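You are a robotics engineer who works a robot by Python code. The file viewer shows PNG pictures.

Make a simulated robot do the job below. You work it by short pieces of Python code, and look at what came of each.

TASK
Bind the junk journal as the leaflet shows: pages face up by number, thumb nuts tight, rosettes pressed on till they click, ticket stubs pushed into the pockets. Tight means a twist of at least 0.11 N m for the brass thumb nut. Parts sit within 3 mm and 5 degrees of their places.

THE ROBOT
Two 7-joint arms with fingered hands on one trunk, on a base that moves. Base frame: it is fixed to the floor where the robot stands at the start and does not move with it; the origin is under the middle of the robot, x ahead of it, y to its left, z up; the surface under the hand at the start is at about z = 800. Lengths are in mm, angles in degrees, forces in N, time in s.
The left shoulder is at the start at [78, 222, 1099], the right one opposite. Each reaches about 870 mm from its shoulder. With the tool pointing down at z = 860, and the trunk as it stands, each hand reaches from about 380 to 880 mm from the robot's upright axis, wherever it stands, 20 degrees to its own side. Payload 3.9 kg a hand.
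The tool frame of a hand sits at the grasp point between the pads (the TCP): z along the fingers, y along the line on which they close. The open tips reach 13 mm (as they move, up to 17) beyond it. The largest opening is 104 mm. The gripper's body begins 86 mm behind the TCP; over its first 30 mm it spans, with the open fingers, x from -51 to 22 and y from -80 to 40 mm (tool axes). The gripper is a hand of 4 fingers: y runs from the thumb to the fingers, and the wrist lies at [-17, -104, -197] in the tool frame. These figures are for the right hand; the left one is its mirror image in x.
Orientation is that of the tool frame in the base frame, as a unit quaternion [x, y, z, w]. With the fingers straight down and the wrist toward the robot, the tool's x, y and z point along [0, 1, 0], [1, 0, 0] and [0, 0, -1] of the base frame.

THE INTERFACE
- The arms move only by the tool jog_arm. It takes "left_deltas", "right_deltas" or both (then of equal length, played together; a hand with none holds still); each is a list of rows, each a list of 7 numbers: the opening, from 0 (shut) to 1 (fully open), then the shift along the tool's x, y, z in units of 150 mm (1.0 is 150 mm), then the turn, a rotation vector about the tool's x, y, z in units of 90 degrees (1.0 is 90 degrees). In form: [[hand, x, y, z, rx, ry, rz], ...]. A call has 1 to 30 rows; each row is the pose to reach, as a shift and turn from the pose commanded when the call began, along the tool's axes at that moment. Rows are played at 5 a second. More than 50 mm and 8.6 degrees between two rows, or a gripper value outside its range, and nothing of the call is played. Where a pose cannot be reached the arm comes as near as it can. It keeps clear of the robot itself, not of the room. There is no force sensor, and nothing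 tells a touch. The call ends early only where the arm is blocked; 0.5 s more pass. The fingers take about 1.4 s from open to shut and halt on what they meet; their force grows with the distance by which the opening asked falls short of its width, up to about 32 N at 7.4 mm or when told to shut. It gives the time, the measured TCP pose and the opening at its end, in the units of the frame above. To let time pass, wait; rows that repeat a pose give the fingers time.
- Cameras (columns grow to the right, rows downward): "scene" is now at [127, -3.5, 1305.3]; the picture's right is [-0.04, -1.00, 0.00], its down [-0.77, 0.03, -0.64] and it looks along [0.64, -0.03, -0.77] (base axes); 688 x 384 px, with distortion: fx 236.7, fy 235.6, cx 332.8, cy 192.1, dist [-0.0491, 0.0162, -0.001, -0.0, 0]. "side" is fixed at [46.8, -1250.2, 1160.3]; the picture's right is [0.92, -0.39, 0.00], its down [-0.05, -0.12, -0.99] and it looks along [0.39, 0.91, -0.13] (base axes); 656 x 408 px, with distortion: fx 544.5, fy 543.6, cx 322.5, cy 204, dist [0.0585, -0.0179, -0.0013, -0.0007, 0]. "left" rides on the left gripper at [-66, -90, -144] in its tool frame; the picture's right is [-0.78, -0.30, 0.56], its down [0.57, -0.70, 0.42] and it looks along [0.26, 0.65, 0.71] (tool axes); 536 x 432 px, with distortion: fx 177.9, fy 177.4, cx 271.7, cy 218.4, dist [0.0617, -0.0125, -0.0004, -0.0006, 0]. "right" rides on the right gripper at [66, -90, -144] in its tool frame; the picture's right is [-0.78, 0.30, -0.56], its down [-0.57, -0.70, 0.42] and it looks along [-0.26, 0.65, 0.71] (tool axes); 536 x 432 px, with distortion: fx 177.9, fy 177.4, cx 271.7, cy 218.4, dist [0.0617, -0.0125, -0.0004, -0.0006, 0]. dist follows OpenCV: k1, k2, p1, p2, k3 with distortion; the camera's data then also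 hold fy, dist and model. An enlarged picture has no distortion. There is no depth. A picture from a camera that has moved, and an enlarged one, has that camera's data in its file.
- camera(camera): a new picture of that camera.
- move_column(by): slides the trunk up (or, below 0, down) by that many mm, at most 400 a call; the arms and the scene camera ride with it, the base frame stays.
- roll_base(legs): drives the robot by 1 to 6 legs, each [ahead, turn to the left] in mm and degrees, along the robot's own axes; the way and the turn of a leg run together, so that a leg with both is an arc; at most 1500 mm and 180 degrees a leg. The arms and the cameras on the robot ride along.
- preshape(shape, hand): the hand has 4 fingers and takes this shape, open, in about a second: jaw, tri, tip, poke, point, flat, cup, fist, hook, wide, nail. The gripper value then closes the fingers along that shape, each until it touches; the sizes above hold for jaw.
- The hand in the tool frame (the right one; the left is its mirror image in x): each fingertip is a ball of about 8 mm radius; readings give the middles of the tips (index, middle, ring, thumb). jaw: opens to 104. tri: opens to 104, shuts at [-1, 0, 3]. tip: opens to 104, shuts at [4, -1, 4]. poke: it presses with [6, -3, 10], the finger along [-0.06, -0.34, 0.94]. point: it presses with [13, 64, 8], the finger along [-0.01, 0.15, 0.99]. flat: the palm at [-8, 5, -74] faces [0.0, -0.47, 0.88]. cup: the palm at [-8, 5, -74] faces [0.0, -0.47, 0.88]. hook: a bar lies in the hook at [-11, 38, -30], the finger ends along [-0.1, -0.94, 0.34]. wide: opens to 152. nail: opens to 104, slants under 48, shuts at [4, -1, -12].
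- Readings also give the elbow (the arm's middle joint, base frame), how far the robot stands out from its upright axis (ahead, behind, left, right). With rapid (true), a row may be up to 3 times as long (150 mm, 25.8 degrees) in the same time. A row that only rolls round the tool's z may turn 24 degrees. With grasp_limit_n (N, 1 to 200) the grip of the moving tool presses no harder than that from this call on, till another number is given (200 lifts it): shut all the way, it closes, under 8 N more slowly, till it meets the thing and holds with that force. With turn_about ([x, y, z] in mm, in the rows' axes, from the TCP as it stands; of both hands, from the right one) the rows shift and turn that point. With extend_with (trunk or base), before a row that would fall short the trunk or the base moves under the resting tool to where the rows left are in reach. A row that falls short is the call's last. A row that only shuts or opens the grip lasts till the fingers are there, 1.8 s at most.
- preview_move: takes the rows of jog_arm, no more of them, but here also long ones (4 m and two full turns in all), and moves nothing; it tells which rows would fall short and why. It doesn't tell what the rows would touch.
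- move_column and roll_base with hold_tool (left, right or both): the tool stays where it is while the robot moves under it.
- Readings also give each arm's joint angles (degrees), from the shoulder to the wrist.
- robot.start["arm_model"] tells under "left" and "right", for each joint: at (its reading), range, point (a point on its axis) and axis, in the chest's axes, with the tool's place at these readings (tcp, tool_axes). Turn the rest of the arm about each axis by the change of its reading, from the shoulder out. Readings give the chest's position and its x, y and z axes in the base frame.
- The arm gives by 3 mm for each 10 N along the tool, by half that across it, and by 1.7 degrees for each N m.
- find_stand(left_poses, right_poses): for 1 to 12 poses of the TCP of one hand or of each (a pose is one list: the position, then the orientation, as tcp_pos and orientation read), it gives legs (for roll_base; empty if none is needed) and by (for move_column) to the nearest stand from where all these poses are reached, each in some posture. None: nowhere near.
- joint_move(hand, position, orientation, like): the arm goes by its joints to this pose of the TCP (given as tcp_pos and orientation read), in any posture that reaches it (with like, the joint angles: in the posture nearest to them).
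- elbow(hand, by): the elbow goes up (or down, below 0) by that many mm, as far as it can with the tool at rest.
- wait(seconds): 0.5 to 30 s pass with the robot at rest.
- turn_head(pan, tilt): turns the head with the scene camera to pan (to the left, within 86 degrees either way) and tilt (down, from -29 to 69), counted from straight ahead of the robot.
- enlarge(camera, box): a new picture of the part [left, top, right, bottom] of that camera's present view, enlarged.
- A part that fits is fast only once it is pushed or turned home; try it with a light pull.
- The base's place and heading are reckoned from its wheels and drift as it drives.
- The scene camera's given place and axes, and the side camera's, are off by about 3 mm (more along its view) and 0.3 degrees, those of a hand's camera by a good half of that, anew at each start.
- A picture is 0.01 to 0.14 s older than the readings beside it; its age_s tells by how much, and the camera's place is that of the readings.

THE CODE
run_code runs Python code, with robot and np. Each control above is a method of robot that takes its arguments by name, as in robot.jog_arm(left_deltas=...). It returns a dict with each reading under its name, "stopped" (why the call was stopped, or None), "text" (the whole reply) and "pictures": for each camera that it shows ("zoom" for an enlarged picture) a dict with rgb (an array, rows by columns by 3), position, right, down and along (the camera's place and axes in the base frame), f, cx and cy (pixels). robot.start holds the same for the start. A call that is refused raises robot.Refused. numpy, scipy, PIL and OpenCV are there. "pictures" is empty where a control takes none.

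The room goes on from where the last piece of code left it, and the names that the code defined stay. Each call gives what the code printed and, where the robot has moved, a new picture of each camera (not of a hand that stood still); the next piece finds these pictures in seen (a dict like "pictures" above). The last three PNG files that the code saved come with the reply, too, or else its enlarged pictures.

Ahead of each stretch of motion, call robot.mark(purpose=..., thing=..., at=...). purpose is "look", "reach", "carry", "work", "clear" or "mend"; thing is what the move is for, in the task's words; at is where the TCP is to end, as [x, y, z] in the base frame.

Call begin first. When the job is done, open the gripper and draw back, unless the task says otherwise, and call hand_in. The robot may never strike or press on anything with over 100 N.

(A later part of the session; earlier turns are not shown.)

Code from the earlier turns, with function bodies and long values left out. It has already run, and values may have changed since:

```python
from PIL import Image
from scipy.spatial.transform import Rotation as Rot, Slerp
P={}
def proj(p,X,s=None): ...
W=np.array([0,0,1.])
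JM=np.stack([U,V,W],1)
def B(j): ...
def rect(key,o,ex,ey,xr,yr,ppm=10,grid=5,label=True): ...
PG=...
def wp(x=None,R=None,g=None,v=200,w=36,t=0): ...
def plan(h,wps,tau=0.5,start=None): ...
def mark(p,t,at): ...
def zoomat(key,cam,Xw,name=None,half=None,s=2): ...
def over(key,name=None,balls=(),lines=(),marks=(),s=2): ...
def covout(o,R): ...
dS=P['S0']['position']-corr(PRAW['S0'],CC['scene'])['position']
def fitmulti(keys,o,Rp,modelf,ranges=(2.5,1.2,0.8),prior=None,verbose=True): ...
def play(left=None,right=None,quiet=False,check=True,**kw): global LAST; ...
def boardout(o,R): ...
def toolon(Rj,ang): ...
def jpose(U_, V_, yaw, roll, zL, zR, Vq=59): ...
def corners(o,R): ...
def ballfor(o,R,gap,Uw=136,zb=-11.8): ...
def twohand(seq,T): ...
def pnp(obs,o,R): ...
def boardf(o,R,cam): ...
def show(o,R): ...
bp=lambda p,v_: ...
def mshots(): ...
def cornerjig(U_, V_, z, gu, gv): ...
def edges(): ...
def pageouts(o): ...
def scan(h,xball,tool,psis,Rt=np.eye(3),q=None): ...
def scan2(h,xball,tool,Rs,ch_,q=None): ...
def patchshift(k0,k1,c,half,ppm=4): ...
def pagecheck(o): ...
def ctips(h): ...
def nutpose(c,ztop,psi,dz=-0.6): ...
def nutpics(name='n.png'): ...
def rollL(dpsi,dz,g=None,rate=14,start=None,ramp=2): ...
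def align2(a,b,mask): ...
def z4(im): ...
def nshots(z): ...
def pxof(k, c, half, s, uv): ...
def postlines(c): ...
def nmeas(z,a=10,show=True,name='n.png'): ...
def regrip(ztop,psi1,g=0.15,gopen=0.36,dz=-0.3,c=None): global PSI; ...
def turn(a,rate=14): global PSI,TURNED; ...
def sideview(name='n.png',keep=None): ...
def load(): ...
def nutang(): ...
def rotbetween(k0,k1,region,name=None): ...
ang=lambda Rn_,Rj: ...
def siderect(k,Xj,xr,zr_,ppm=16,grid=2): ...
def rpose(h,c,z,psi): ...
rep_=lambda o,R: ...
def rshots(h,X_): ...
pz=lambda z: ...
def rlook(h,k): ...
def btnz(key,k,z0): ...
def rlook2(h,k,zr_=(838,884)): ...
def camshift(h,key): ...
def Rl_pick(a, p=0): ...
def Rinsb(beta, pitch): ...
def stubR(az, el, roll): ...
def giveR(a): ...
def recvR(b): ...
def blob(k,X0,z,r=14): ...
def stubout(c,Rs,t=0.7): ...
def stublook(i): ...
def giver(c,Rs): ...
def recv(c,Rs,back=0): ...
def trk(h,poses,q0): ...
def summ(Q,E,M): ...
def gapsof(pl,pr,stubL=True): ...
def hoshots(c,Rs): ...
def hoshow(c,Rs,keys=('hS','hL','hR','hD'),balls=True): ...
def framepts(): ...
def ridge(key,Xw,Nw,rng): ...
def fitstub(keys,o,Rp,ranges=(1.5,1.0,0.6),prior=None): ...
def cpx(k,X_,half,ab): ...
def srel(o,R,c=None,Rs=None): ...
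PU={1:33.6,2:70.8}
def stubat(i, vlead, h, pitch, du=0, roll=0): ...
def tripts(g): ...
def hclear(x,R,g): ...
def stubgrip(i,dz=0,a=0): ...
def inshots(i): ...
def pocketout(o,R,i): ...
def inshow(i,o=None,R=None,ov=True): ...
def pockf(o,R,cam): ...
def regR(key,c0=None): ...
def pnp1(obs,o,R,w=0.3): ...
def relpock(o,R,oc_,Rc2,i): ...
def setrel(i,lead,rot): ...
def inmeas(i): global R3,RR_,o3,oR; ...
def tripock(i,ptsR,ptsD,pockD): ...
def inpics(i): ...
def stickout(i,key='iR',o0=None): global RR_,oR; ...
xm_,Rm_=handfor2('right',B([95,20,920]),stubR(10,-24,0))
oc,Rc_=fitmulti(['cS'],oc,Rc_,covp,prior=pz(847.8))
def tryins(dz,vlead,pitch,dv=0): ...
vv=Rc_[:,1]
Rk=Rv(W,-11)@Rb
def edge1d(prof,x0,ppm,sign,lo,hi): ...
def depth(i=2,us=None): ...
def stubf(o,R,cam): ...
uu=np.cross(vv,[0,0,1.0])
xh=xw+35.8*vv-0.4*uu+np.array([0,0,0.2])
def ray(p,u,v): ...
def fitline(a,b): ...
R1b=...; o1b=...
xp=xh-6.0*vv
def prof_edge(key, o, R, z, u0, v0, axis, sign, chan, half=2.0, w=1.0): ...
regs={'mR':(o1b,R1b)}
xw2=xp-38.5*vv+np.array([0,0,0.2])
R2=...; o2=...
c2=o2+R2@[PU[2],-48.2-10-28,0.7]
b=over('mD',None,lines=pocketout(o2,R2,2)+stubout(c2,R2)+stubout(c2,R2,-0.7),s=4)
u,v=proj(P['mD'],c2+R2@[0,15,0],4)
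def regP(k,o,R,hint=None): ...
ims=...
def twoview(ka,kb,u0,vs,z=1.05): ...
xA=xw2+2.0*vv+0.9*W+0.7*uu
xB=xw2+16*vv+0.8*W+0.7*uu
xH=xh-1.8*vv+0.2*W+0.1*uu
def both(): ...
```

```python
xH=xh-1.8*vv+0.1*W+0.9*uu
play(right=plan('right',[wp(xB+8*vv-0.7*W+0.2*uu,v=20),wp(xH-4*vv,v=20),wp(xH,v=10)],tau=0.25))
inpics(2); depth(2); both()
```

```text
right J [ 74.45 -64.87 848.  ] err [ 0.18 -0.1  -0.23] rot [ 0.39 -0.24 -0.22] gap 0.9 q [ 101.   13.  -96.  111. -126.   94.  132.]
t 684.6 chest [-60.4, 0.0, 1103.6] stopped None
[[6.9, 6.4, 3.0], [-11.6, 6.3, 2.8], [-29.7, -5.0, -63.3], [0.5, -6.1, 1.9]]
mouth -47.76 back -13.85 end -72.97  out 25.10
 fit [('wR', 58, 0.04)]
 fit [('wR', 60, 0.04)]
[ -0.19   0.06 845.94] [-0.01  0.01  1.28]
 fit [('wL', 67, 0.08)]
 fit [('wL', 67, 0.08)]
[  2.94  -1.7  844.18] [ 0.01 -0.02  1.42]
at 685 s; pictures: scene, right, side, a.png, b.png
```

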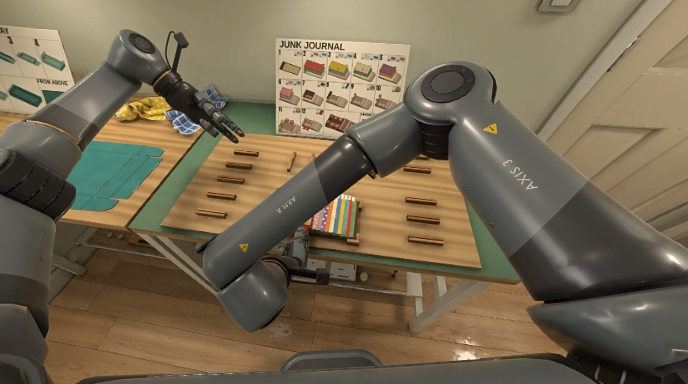

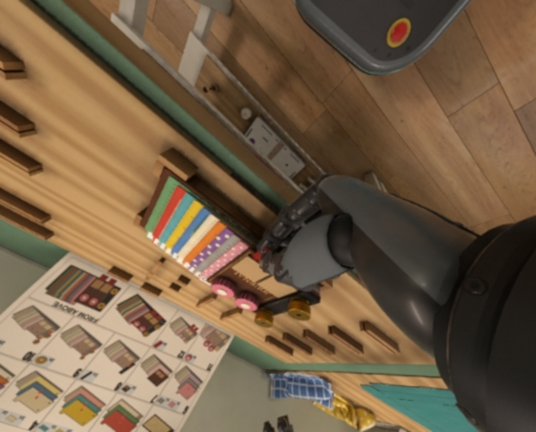

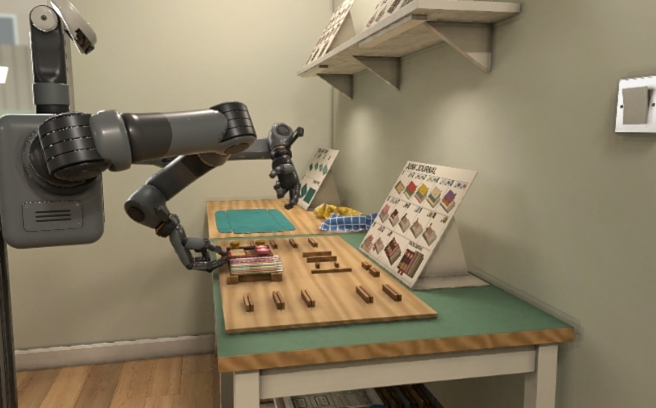

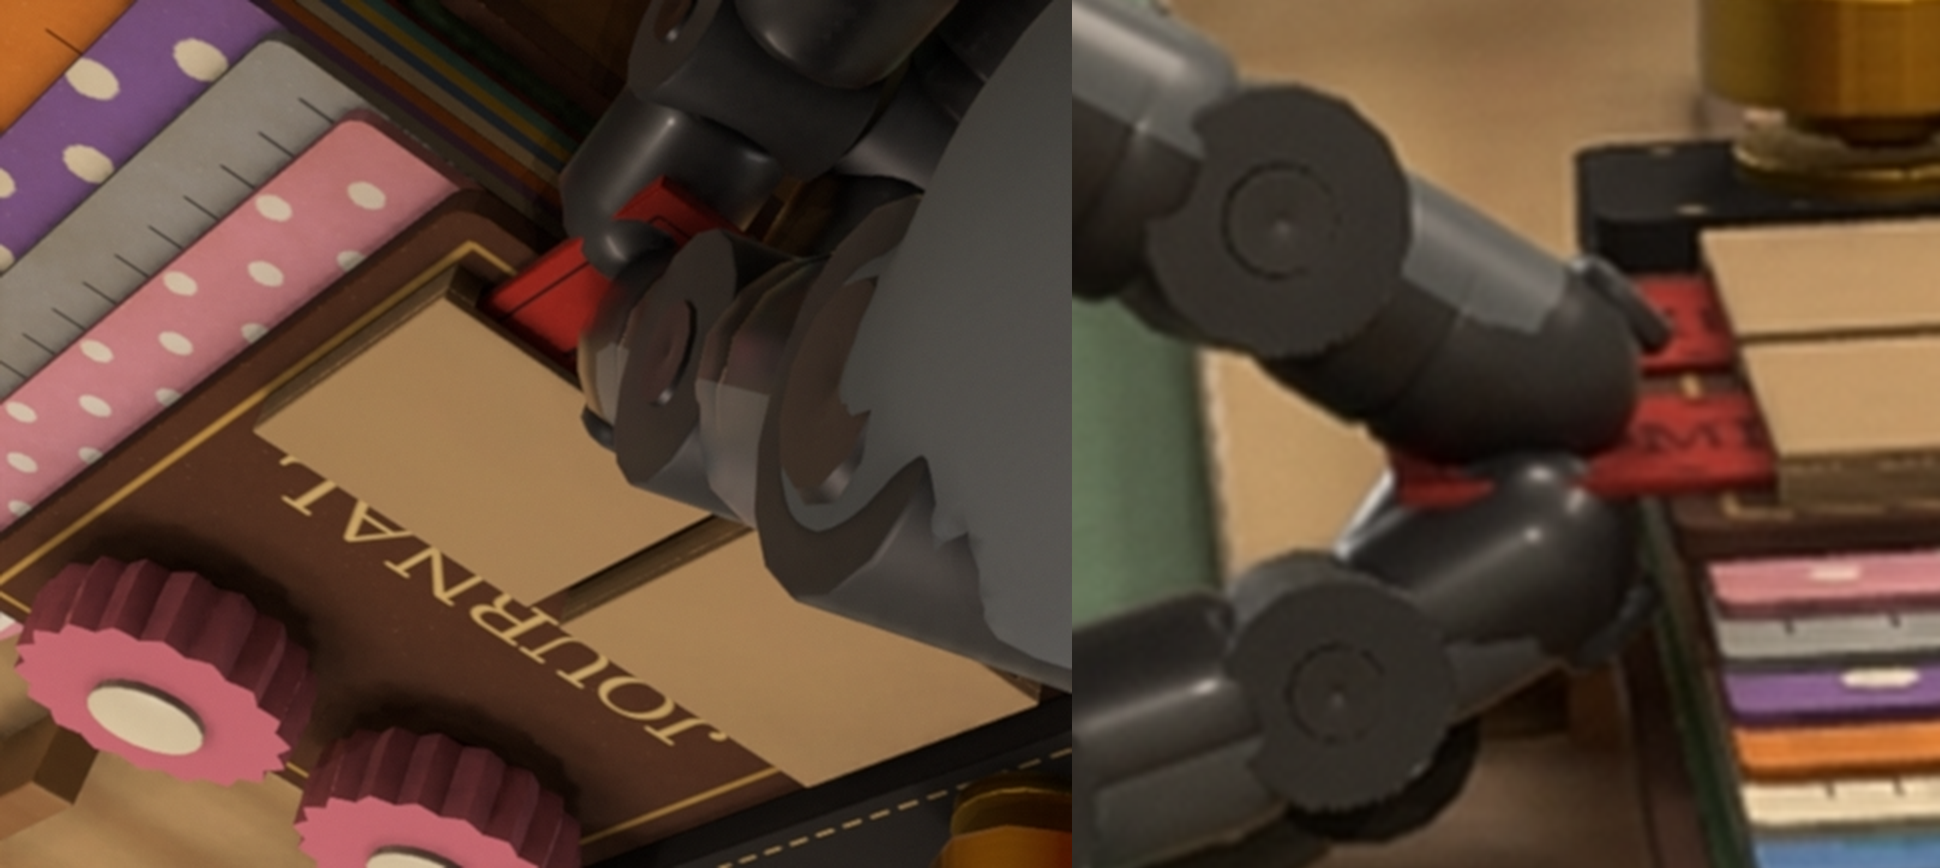

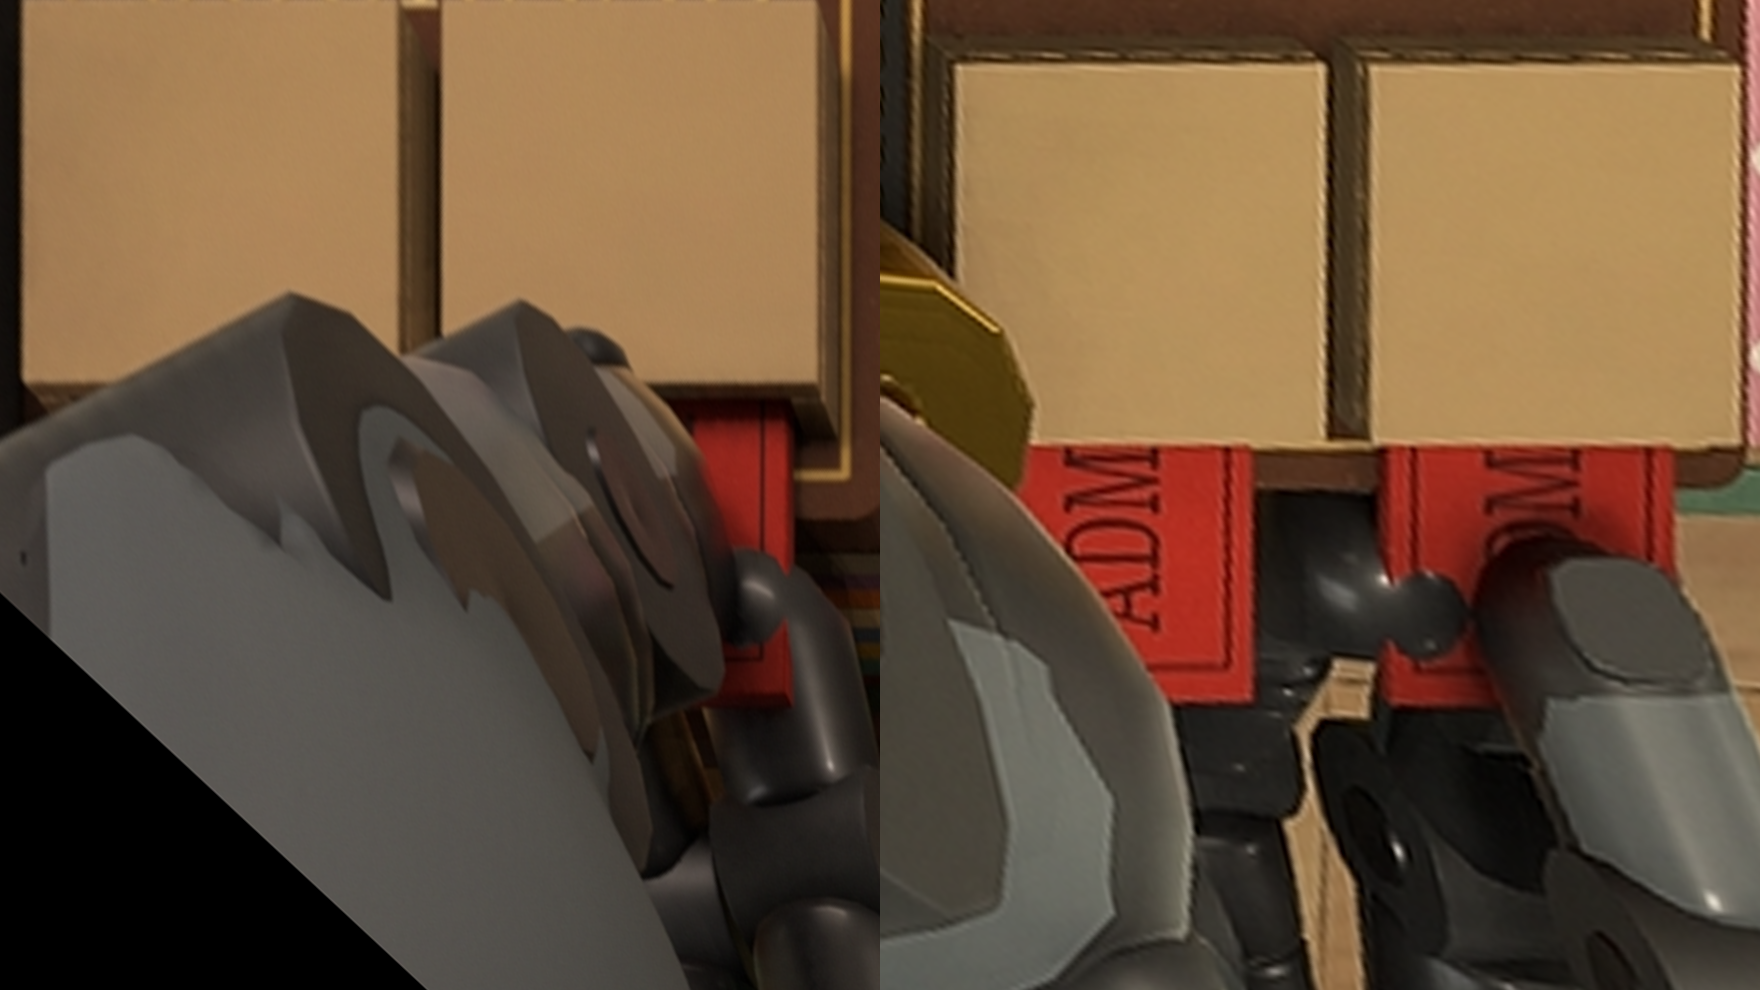

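```python
xH2=xH+2.6*vv
mark('work','second ticket stub',xH2)
play(right=plan('right',[wp(xH2,v=8)],tau=0.2),quiet=True); depth(2)
mark('clear','second ticket stub',xm_)
play(right=[(xH2-1.6*vv,Rk,0.10),(xH2-2.4*vv,Rk,0.10)])
inpics(2); depth(2); both()
```

```text
mouth -47.53 back -13.65 end -72.75  out 25.09
right J [ 75.81 -64.   849.3 ] err [1.54 0.57 1.07] rot [ 0.39 -0.25 -0.45] gap 10.8 q [ 101.   13.  -96.  111. -126.   94.  132.]
t 686.3 chest [-60.5, 0.0, 1103.6] stopped None
[[8.0, 12.8, 3.7], [-10.5, 12.5, 3.1], [-29.6, -5.8, -55.1], [0.1, -13.0, 2.6]]
mouth -47.79 back -13.75 end -73.44  out 25.60
 fit [('wR', 47, 0.04)]
 fit [('wR', 47, 0.04)]
[ -0.55  -0.72 846.95] [-0.01  0.01  1.15]
 fit [('wL', 68, 0.04)]
 fit [('wL', 68, 0.04)]
[  3.43  -2.85 843.16] [ 0.08 -0.42  1.64]
at 686 s; pictures: scene, right, side, a.png, b.png
```

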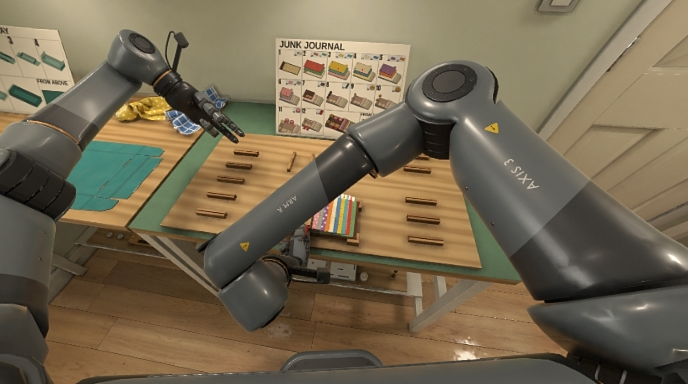

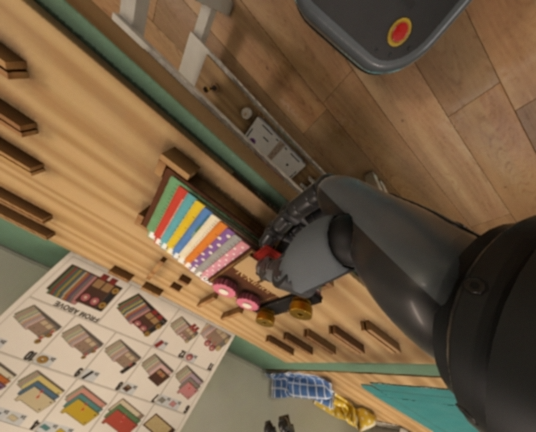

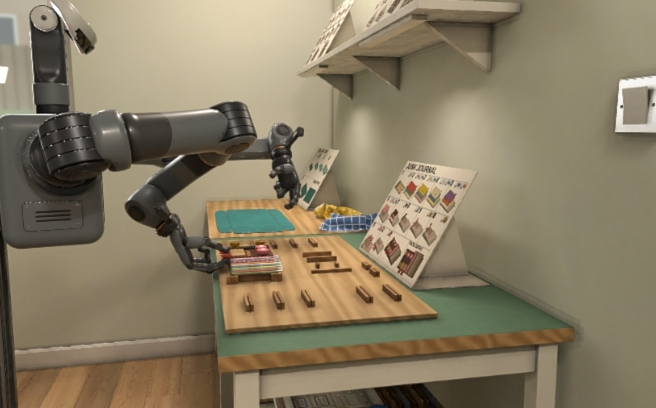

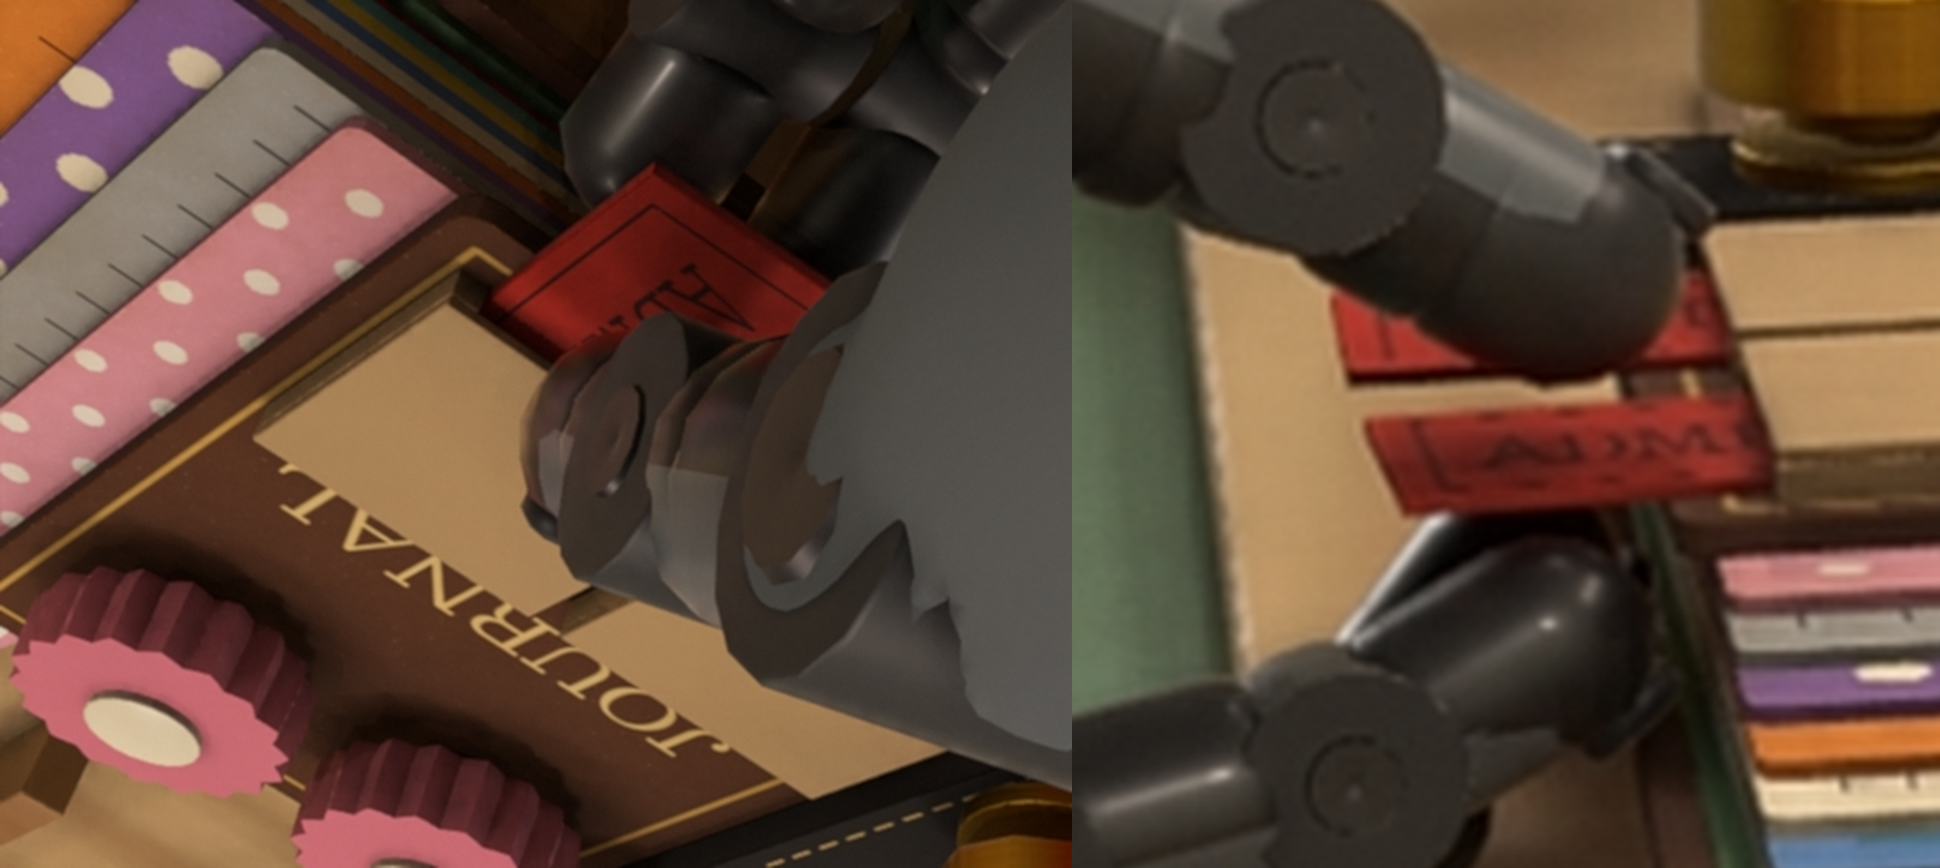

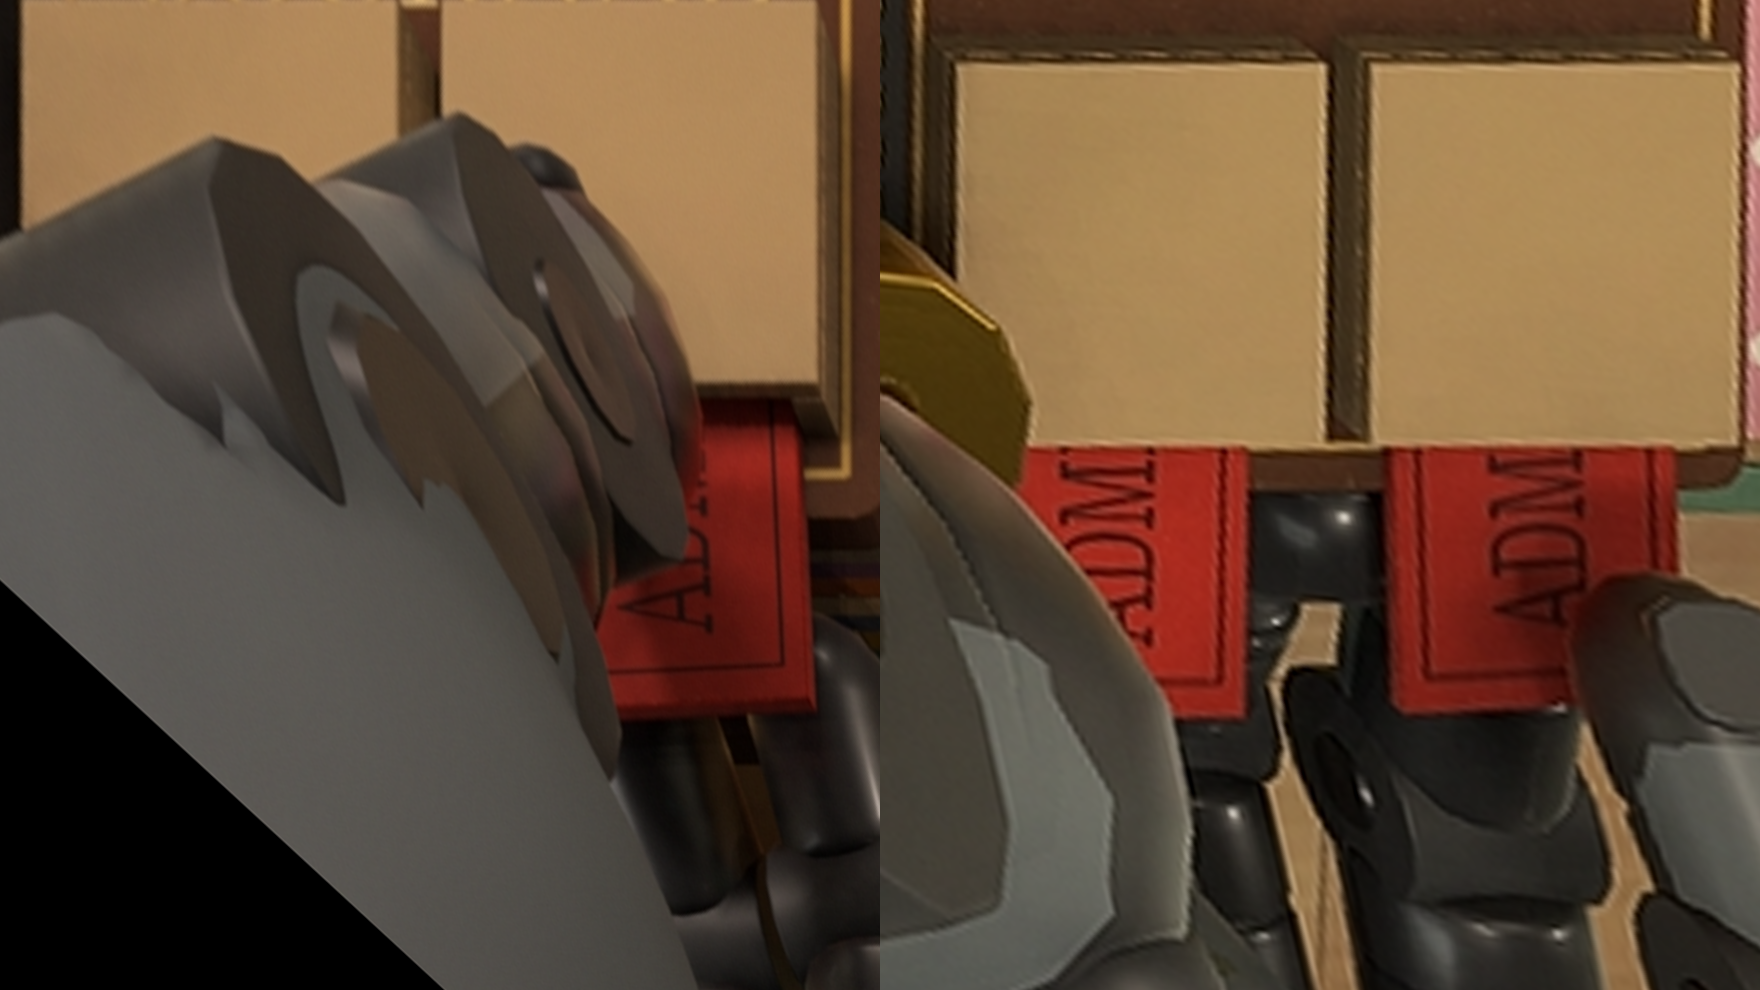

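```python
xR=xH2-27*vv
mark('clear','second ticket stub',xR)
play(right=plan('right',[wp(xH2-6*vv,v=10),wp(xR,v=45)],tau=0.25))
inpics(2); depth(2); depth(1); both()
```

```text
right J [ 75.76 -89.87 848.2 ] err [ 1.47 -0.7  -0.04] rot [ 0.39 -0.24 -0.22] gap 10.9 q [ 101.   10.  -96.  112. -125.   96.  134.]
t 687.7 chest [-60.5, 0.1, 1103.6] stopped None
[[8.0, 12.8, 3.7], [-11.2, 13.6, 4.1], [-30.1, -7.5, -54.2], [0.4, -14.1, 3.0]]
mouth -47.85 back -13.88 end -73.55  out 25.61
mouth -47.67 back -13.66 end -74.21  out 26.47
 fit [('wR', 67, 0.03)]
 fit [('wR', 67, 0.03)]
[  0.74  -0.1  846.51] [-0.    0.01  1.29]
 fit [('wL', 68, 0.07)]
 fit [('wL', 68, 0.07)]
[  2.48  -1.77 844.35] [ 0.01 -0.02  1.45]
at 688 s; pictures: scene, right, side, a.png, b.png
```

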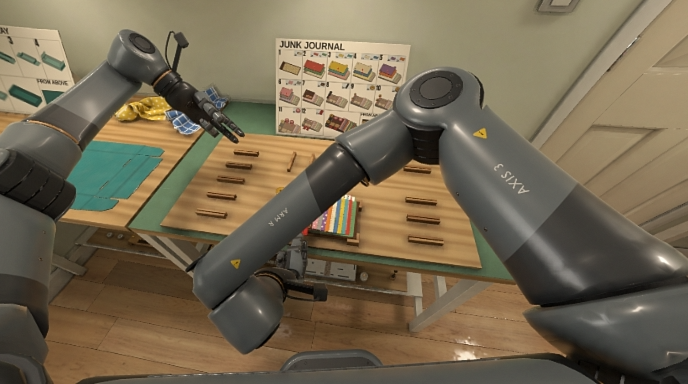

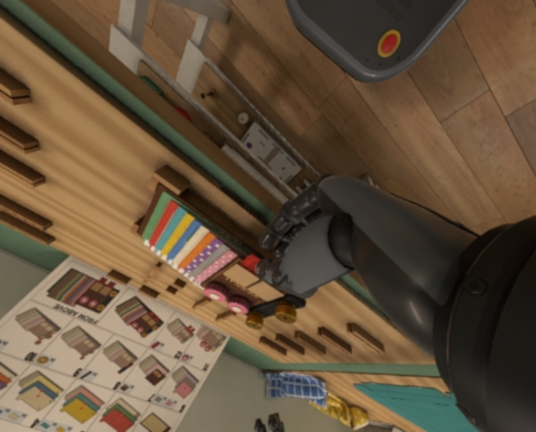

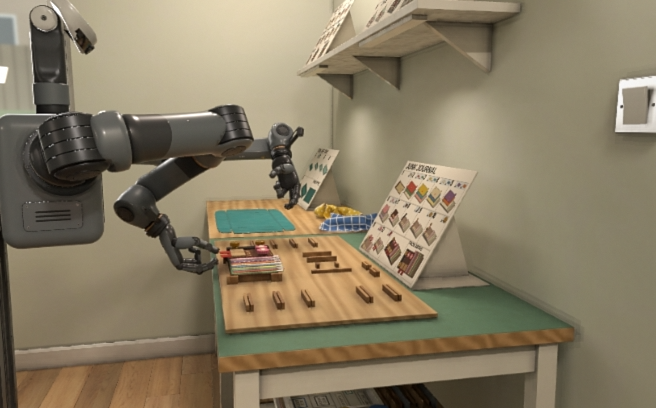

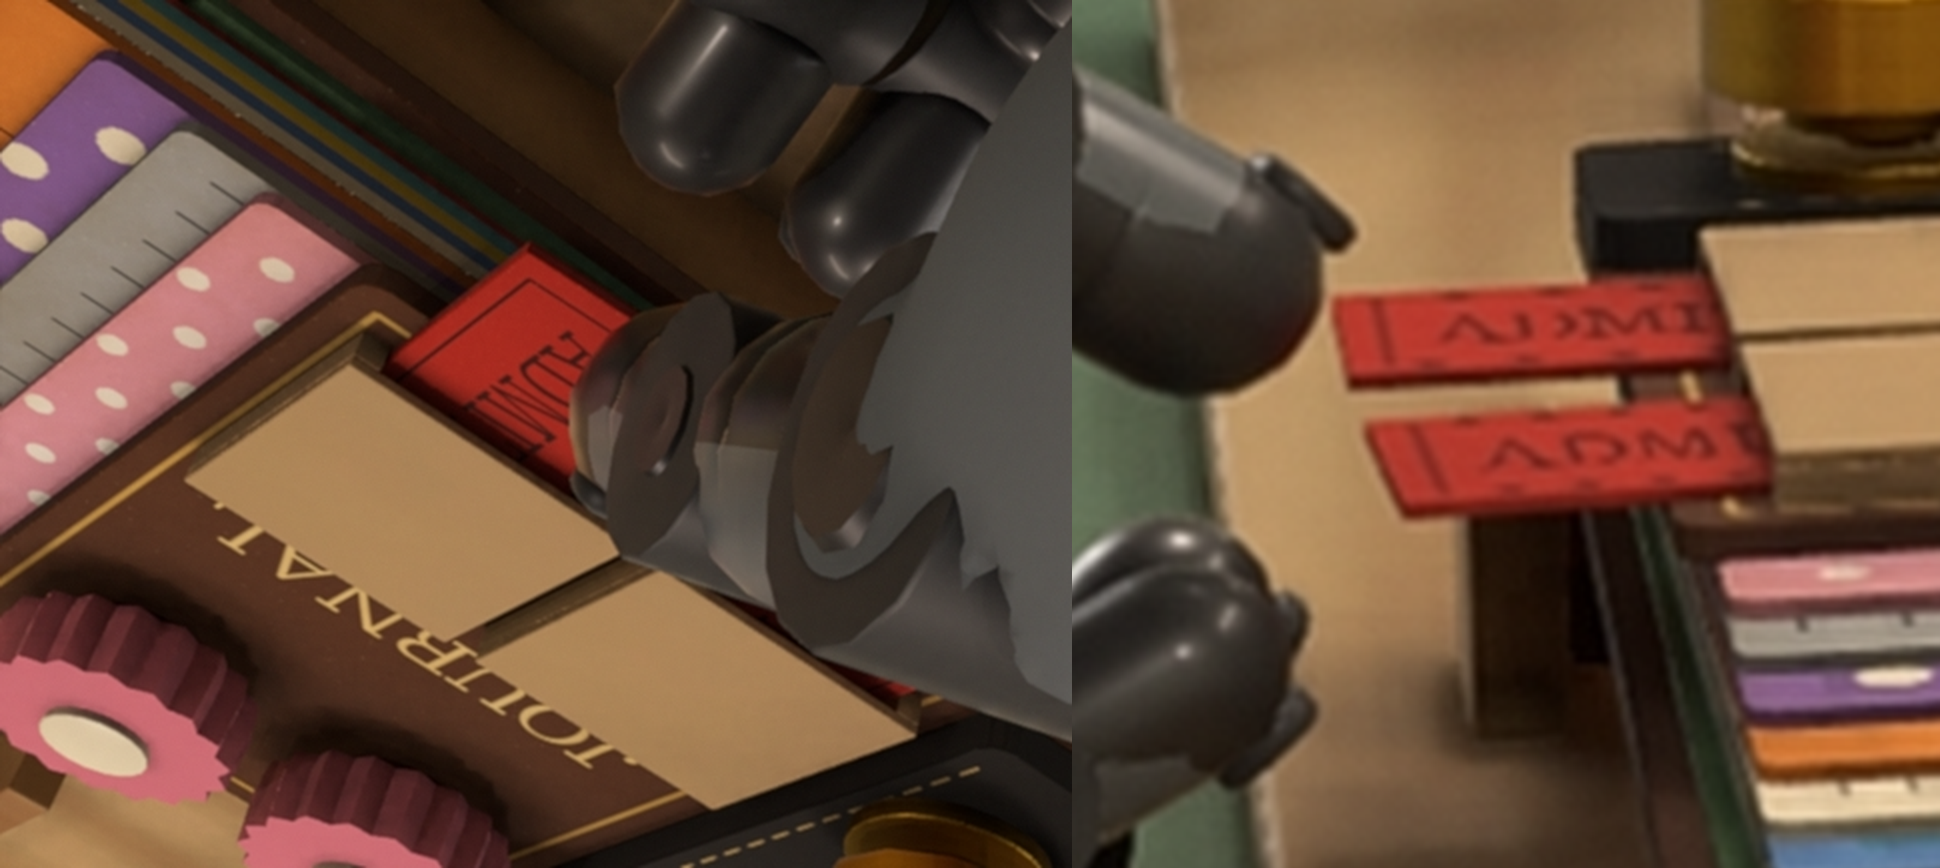

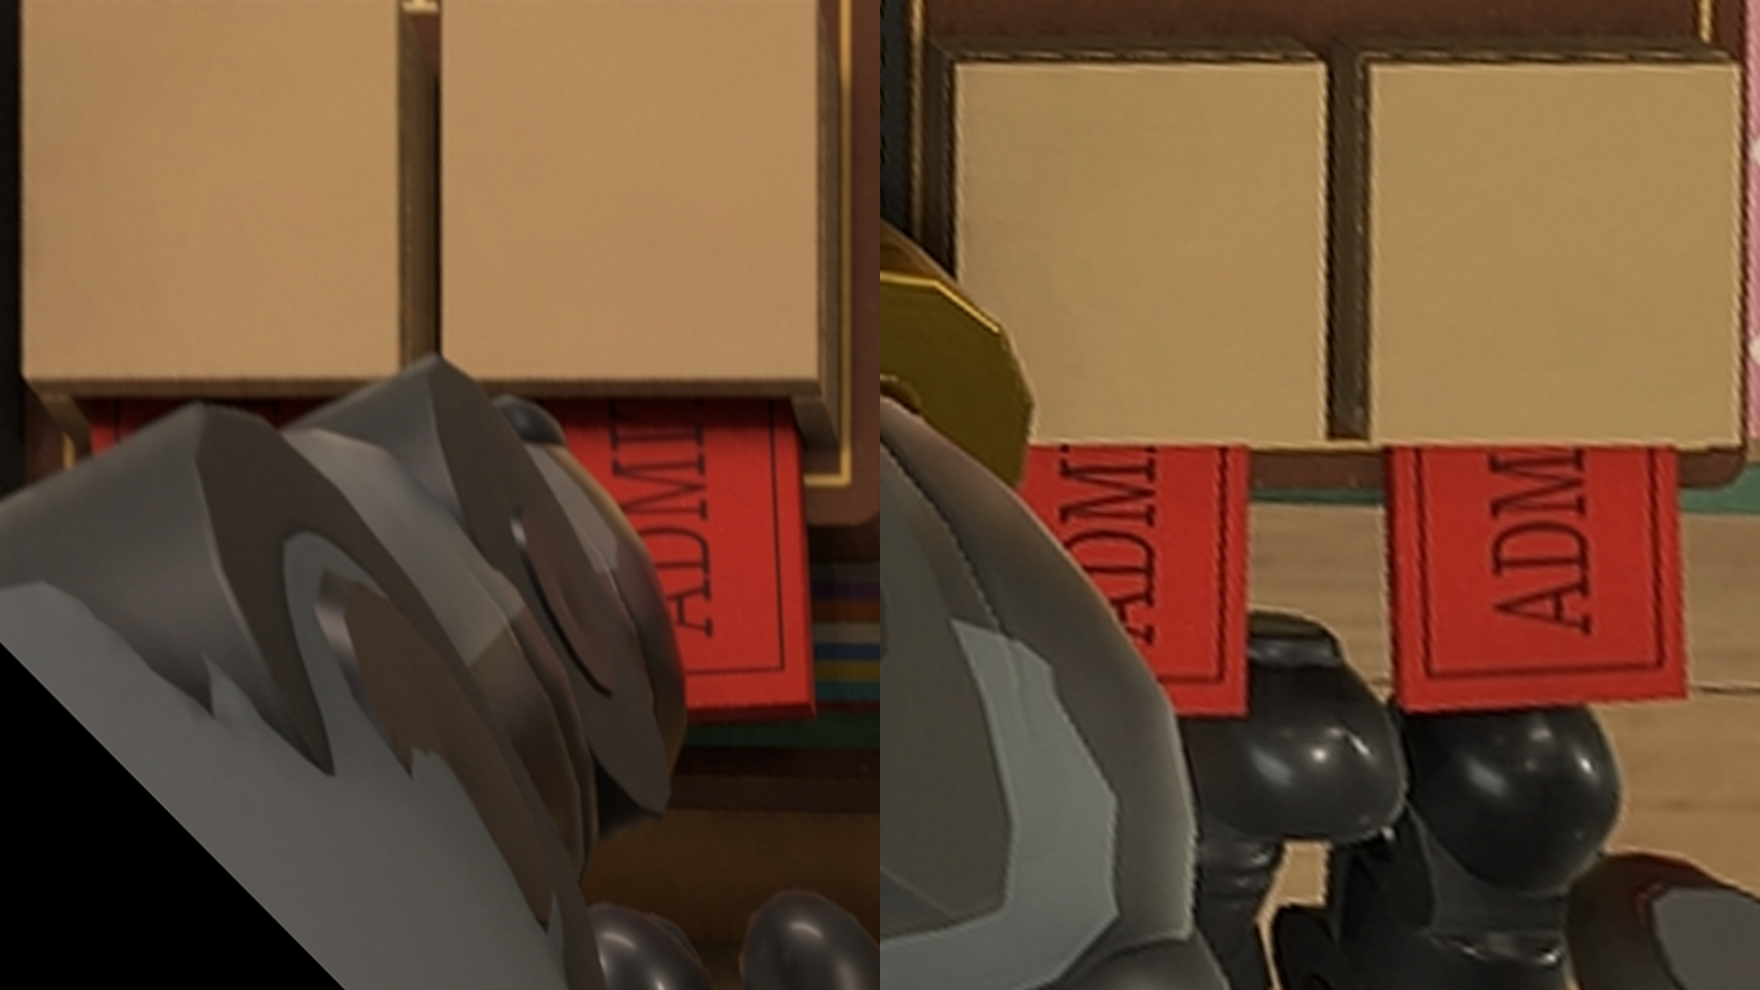

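```python
zoomat('AL','left',[B([u,v,z]) for u in(-20,200) for v in(-75,75) for z in (820,850)],'a.png')
zoomat('AR','right',[B([u,v,z]) for u in(60,205) for v in(-60,75) for z in (820,850)],'b.png')
zoomat('AS','scene',[B([u,v,z]) for u in(60,205) for v in(-60,75) for z in (820,850)],'c.png')
```

```text
at 688 s; pictures: a.png, b.png, c.png
```

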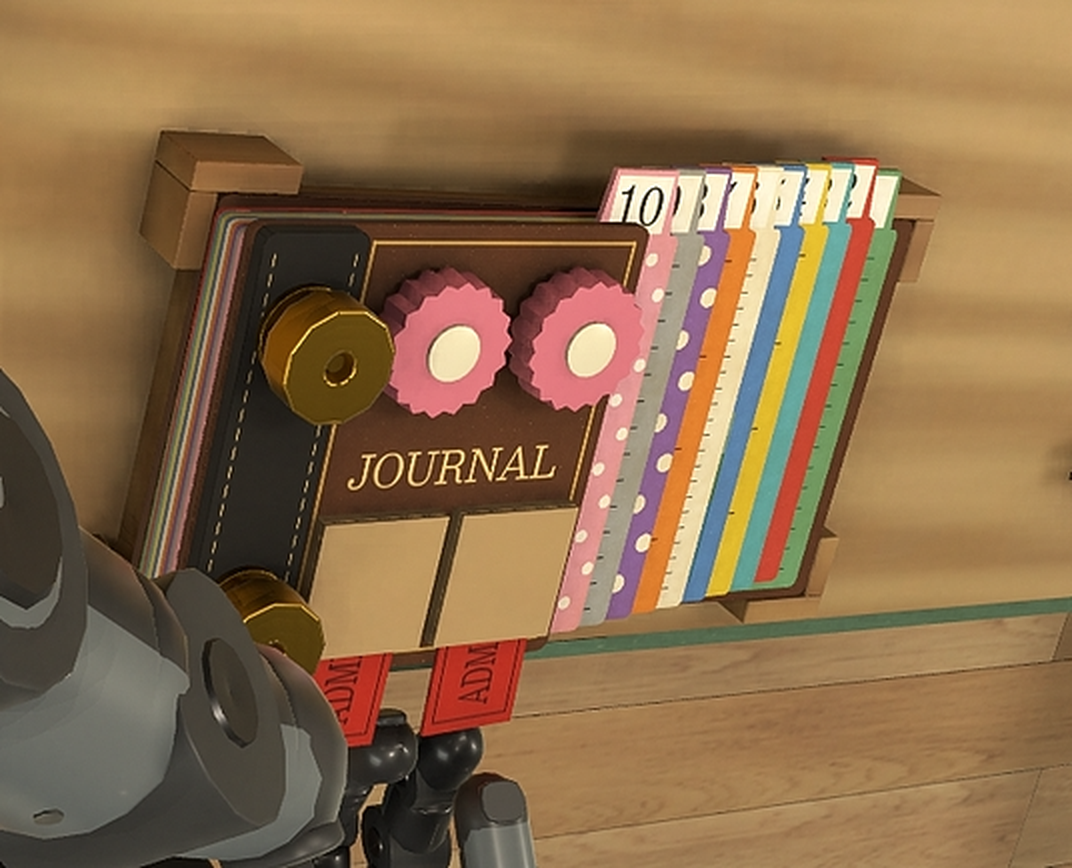

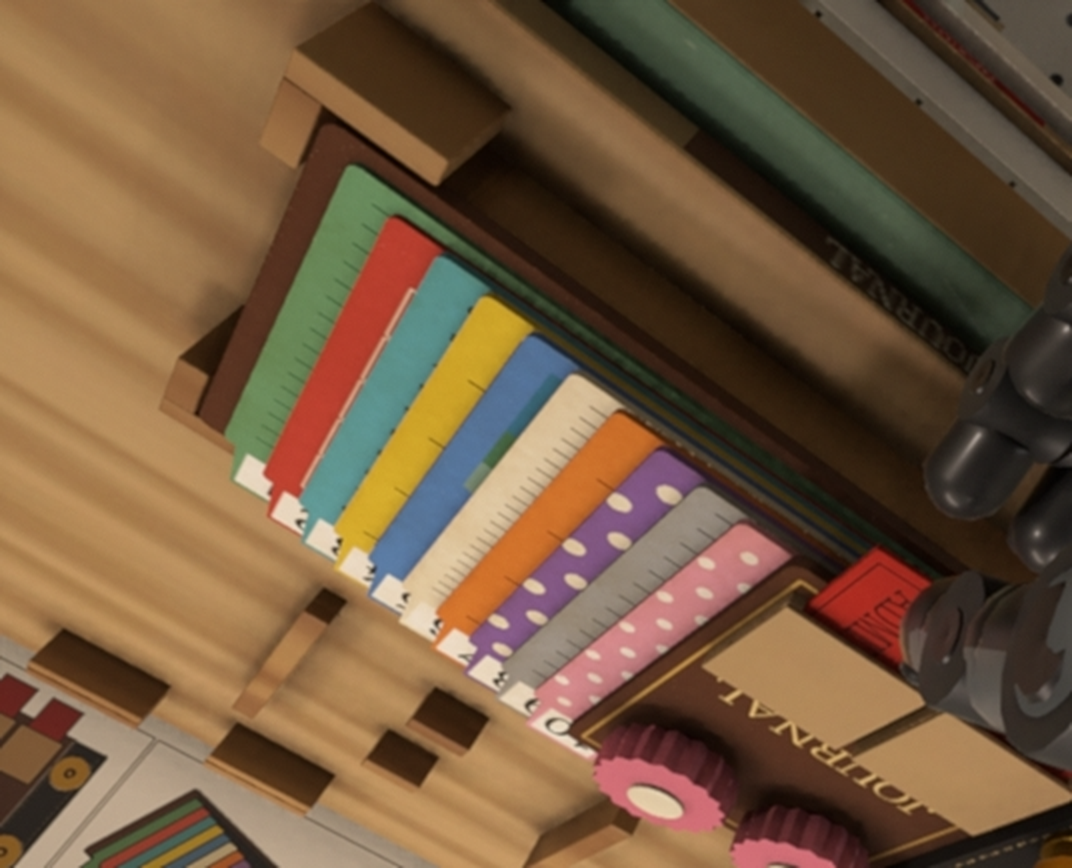

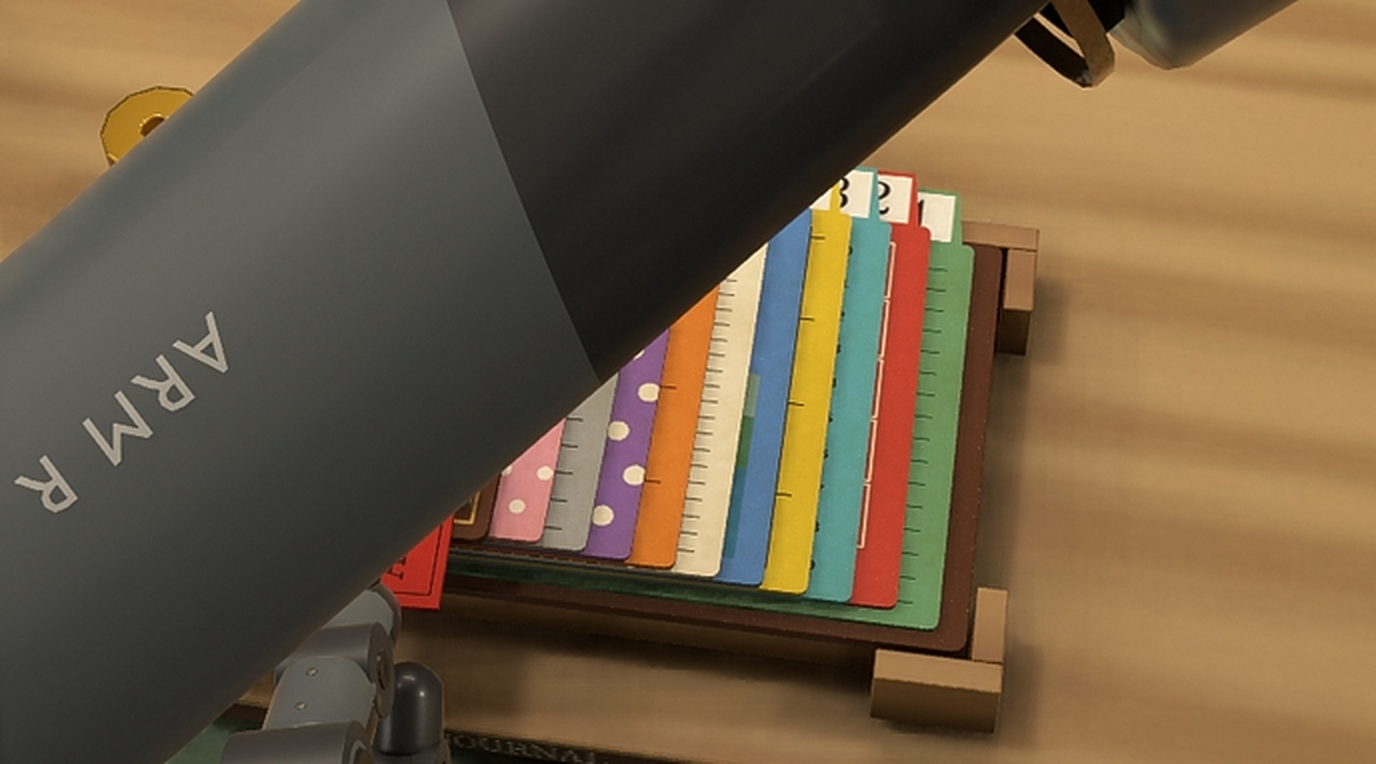

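```python
def boardf(o,R,cam):
    ps=[];ns=[]
    for t in np.linspace(-35,35,12): ps+=[[196.5,t,-16.9]]; ns+=[[1,0,0]]
    for t in np.linspace(95,172,14): ps+=[[t,-55,-16.9]]; ns+=[[0,-1,0]]
    return np.array(ps,float),np.array(ns,float),np.ones(len(ps))
ob=B([0,0,847.8]); BR={}
ims=[]
for k in ('AS','AR'):
    a=over(k,None,lines=pageouts(ob)+boardout(ob,JM)); ims.append(a)
Image.fromarray(ims[0]).save('a.png'); Image.fromarray(ims[1]).save('b.png')
zoomat('AD','side',[B([0,-60,848]),B([200,70,828]),B([200,-60,828])]); over('AD','c.png',lines=pageouts(ob)+boardout(ob,JM)[:1]+covout(ob,JM),s=3);
print([PG[n]['L'] for n in range(1,11)], dS)
```

```text
[202.6, 193.2, 183.8, 174.2, 164.6, 155, 145.4, 135.8, 126.2, 117] [ 0.39 -0.57  0.  ]
at 688 s; pictures: a.png, b.png, c.png
```

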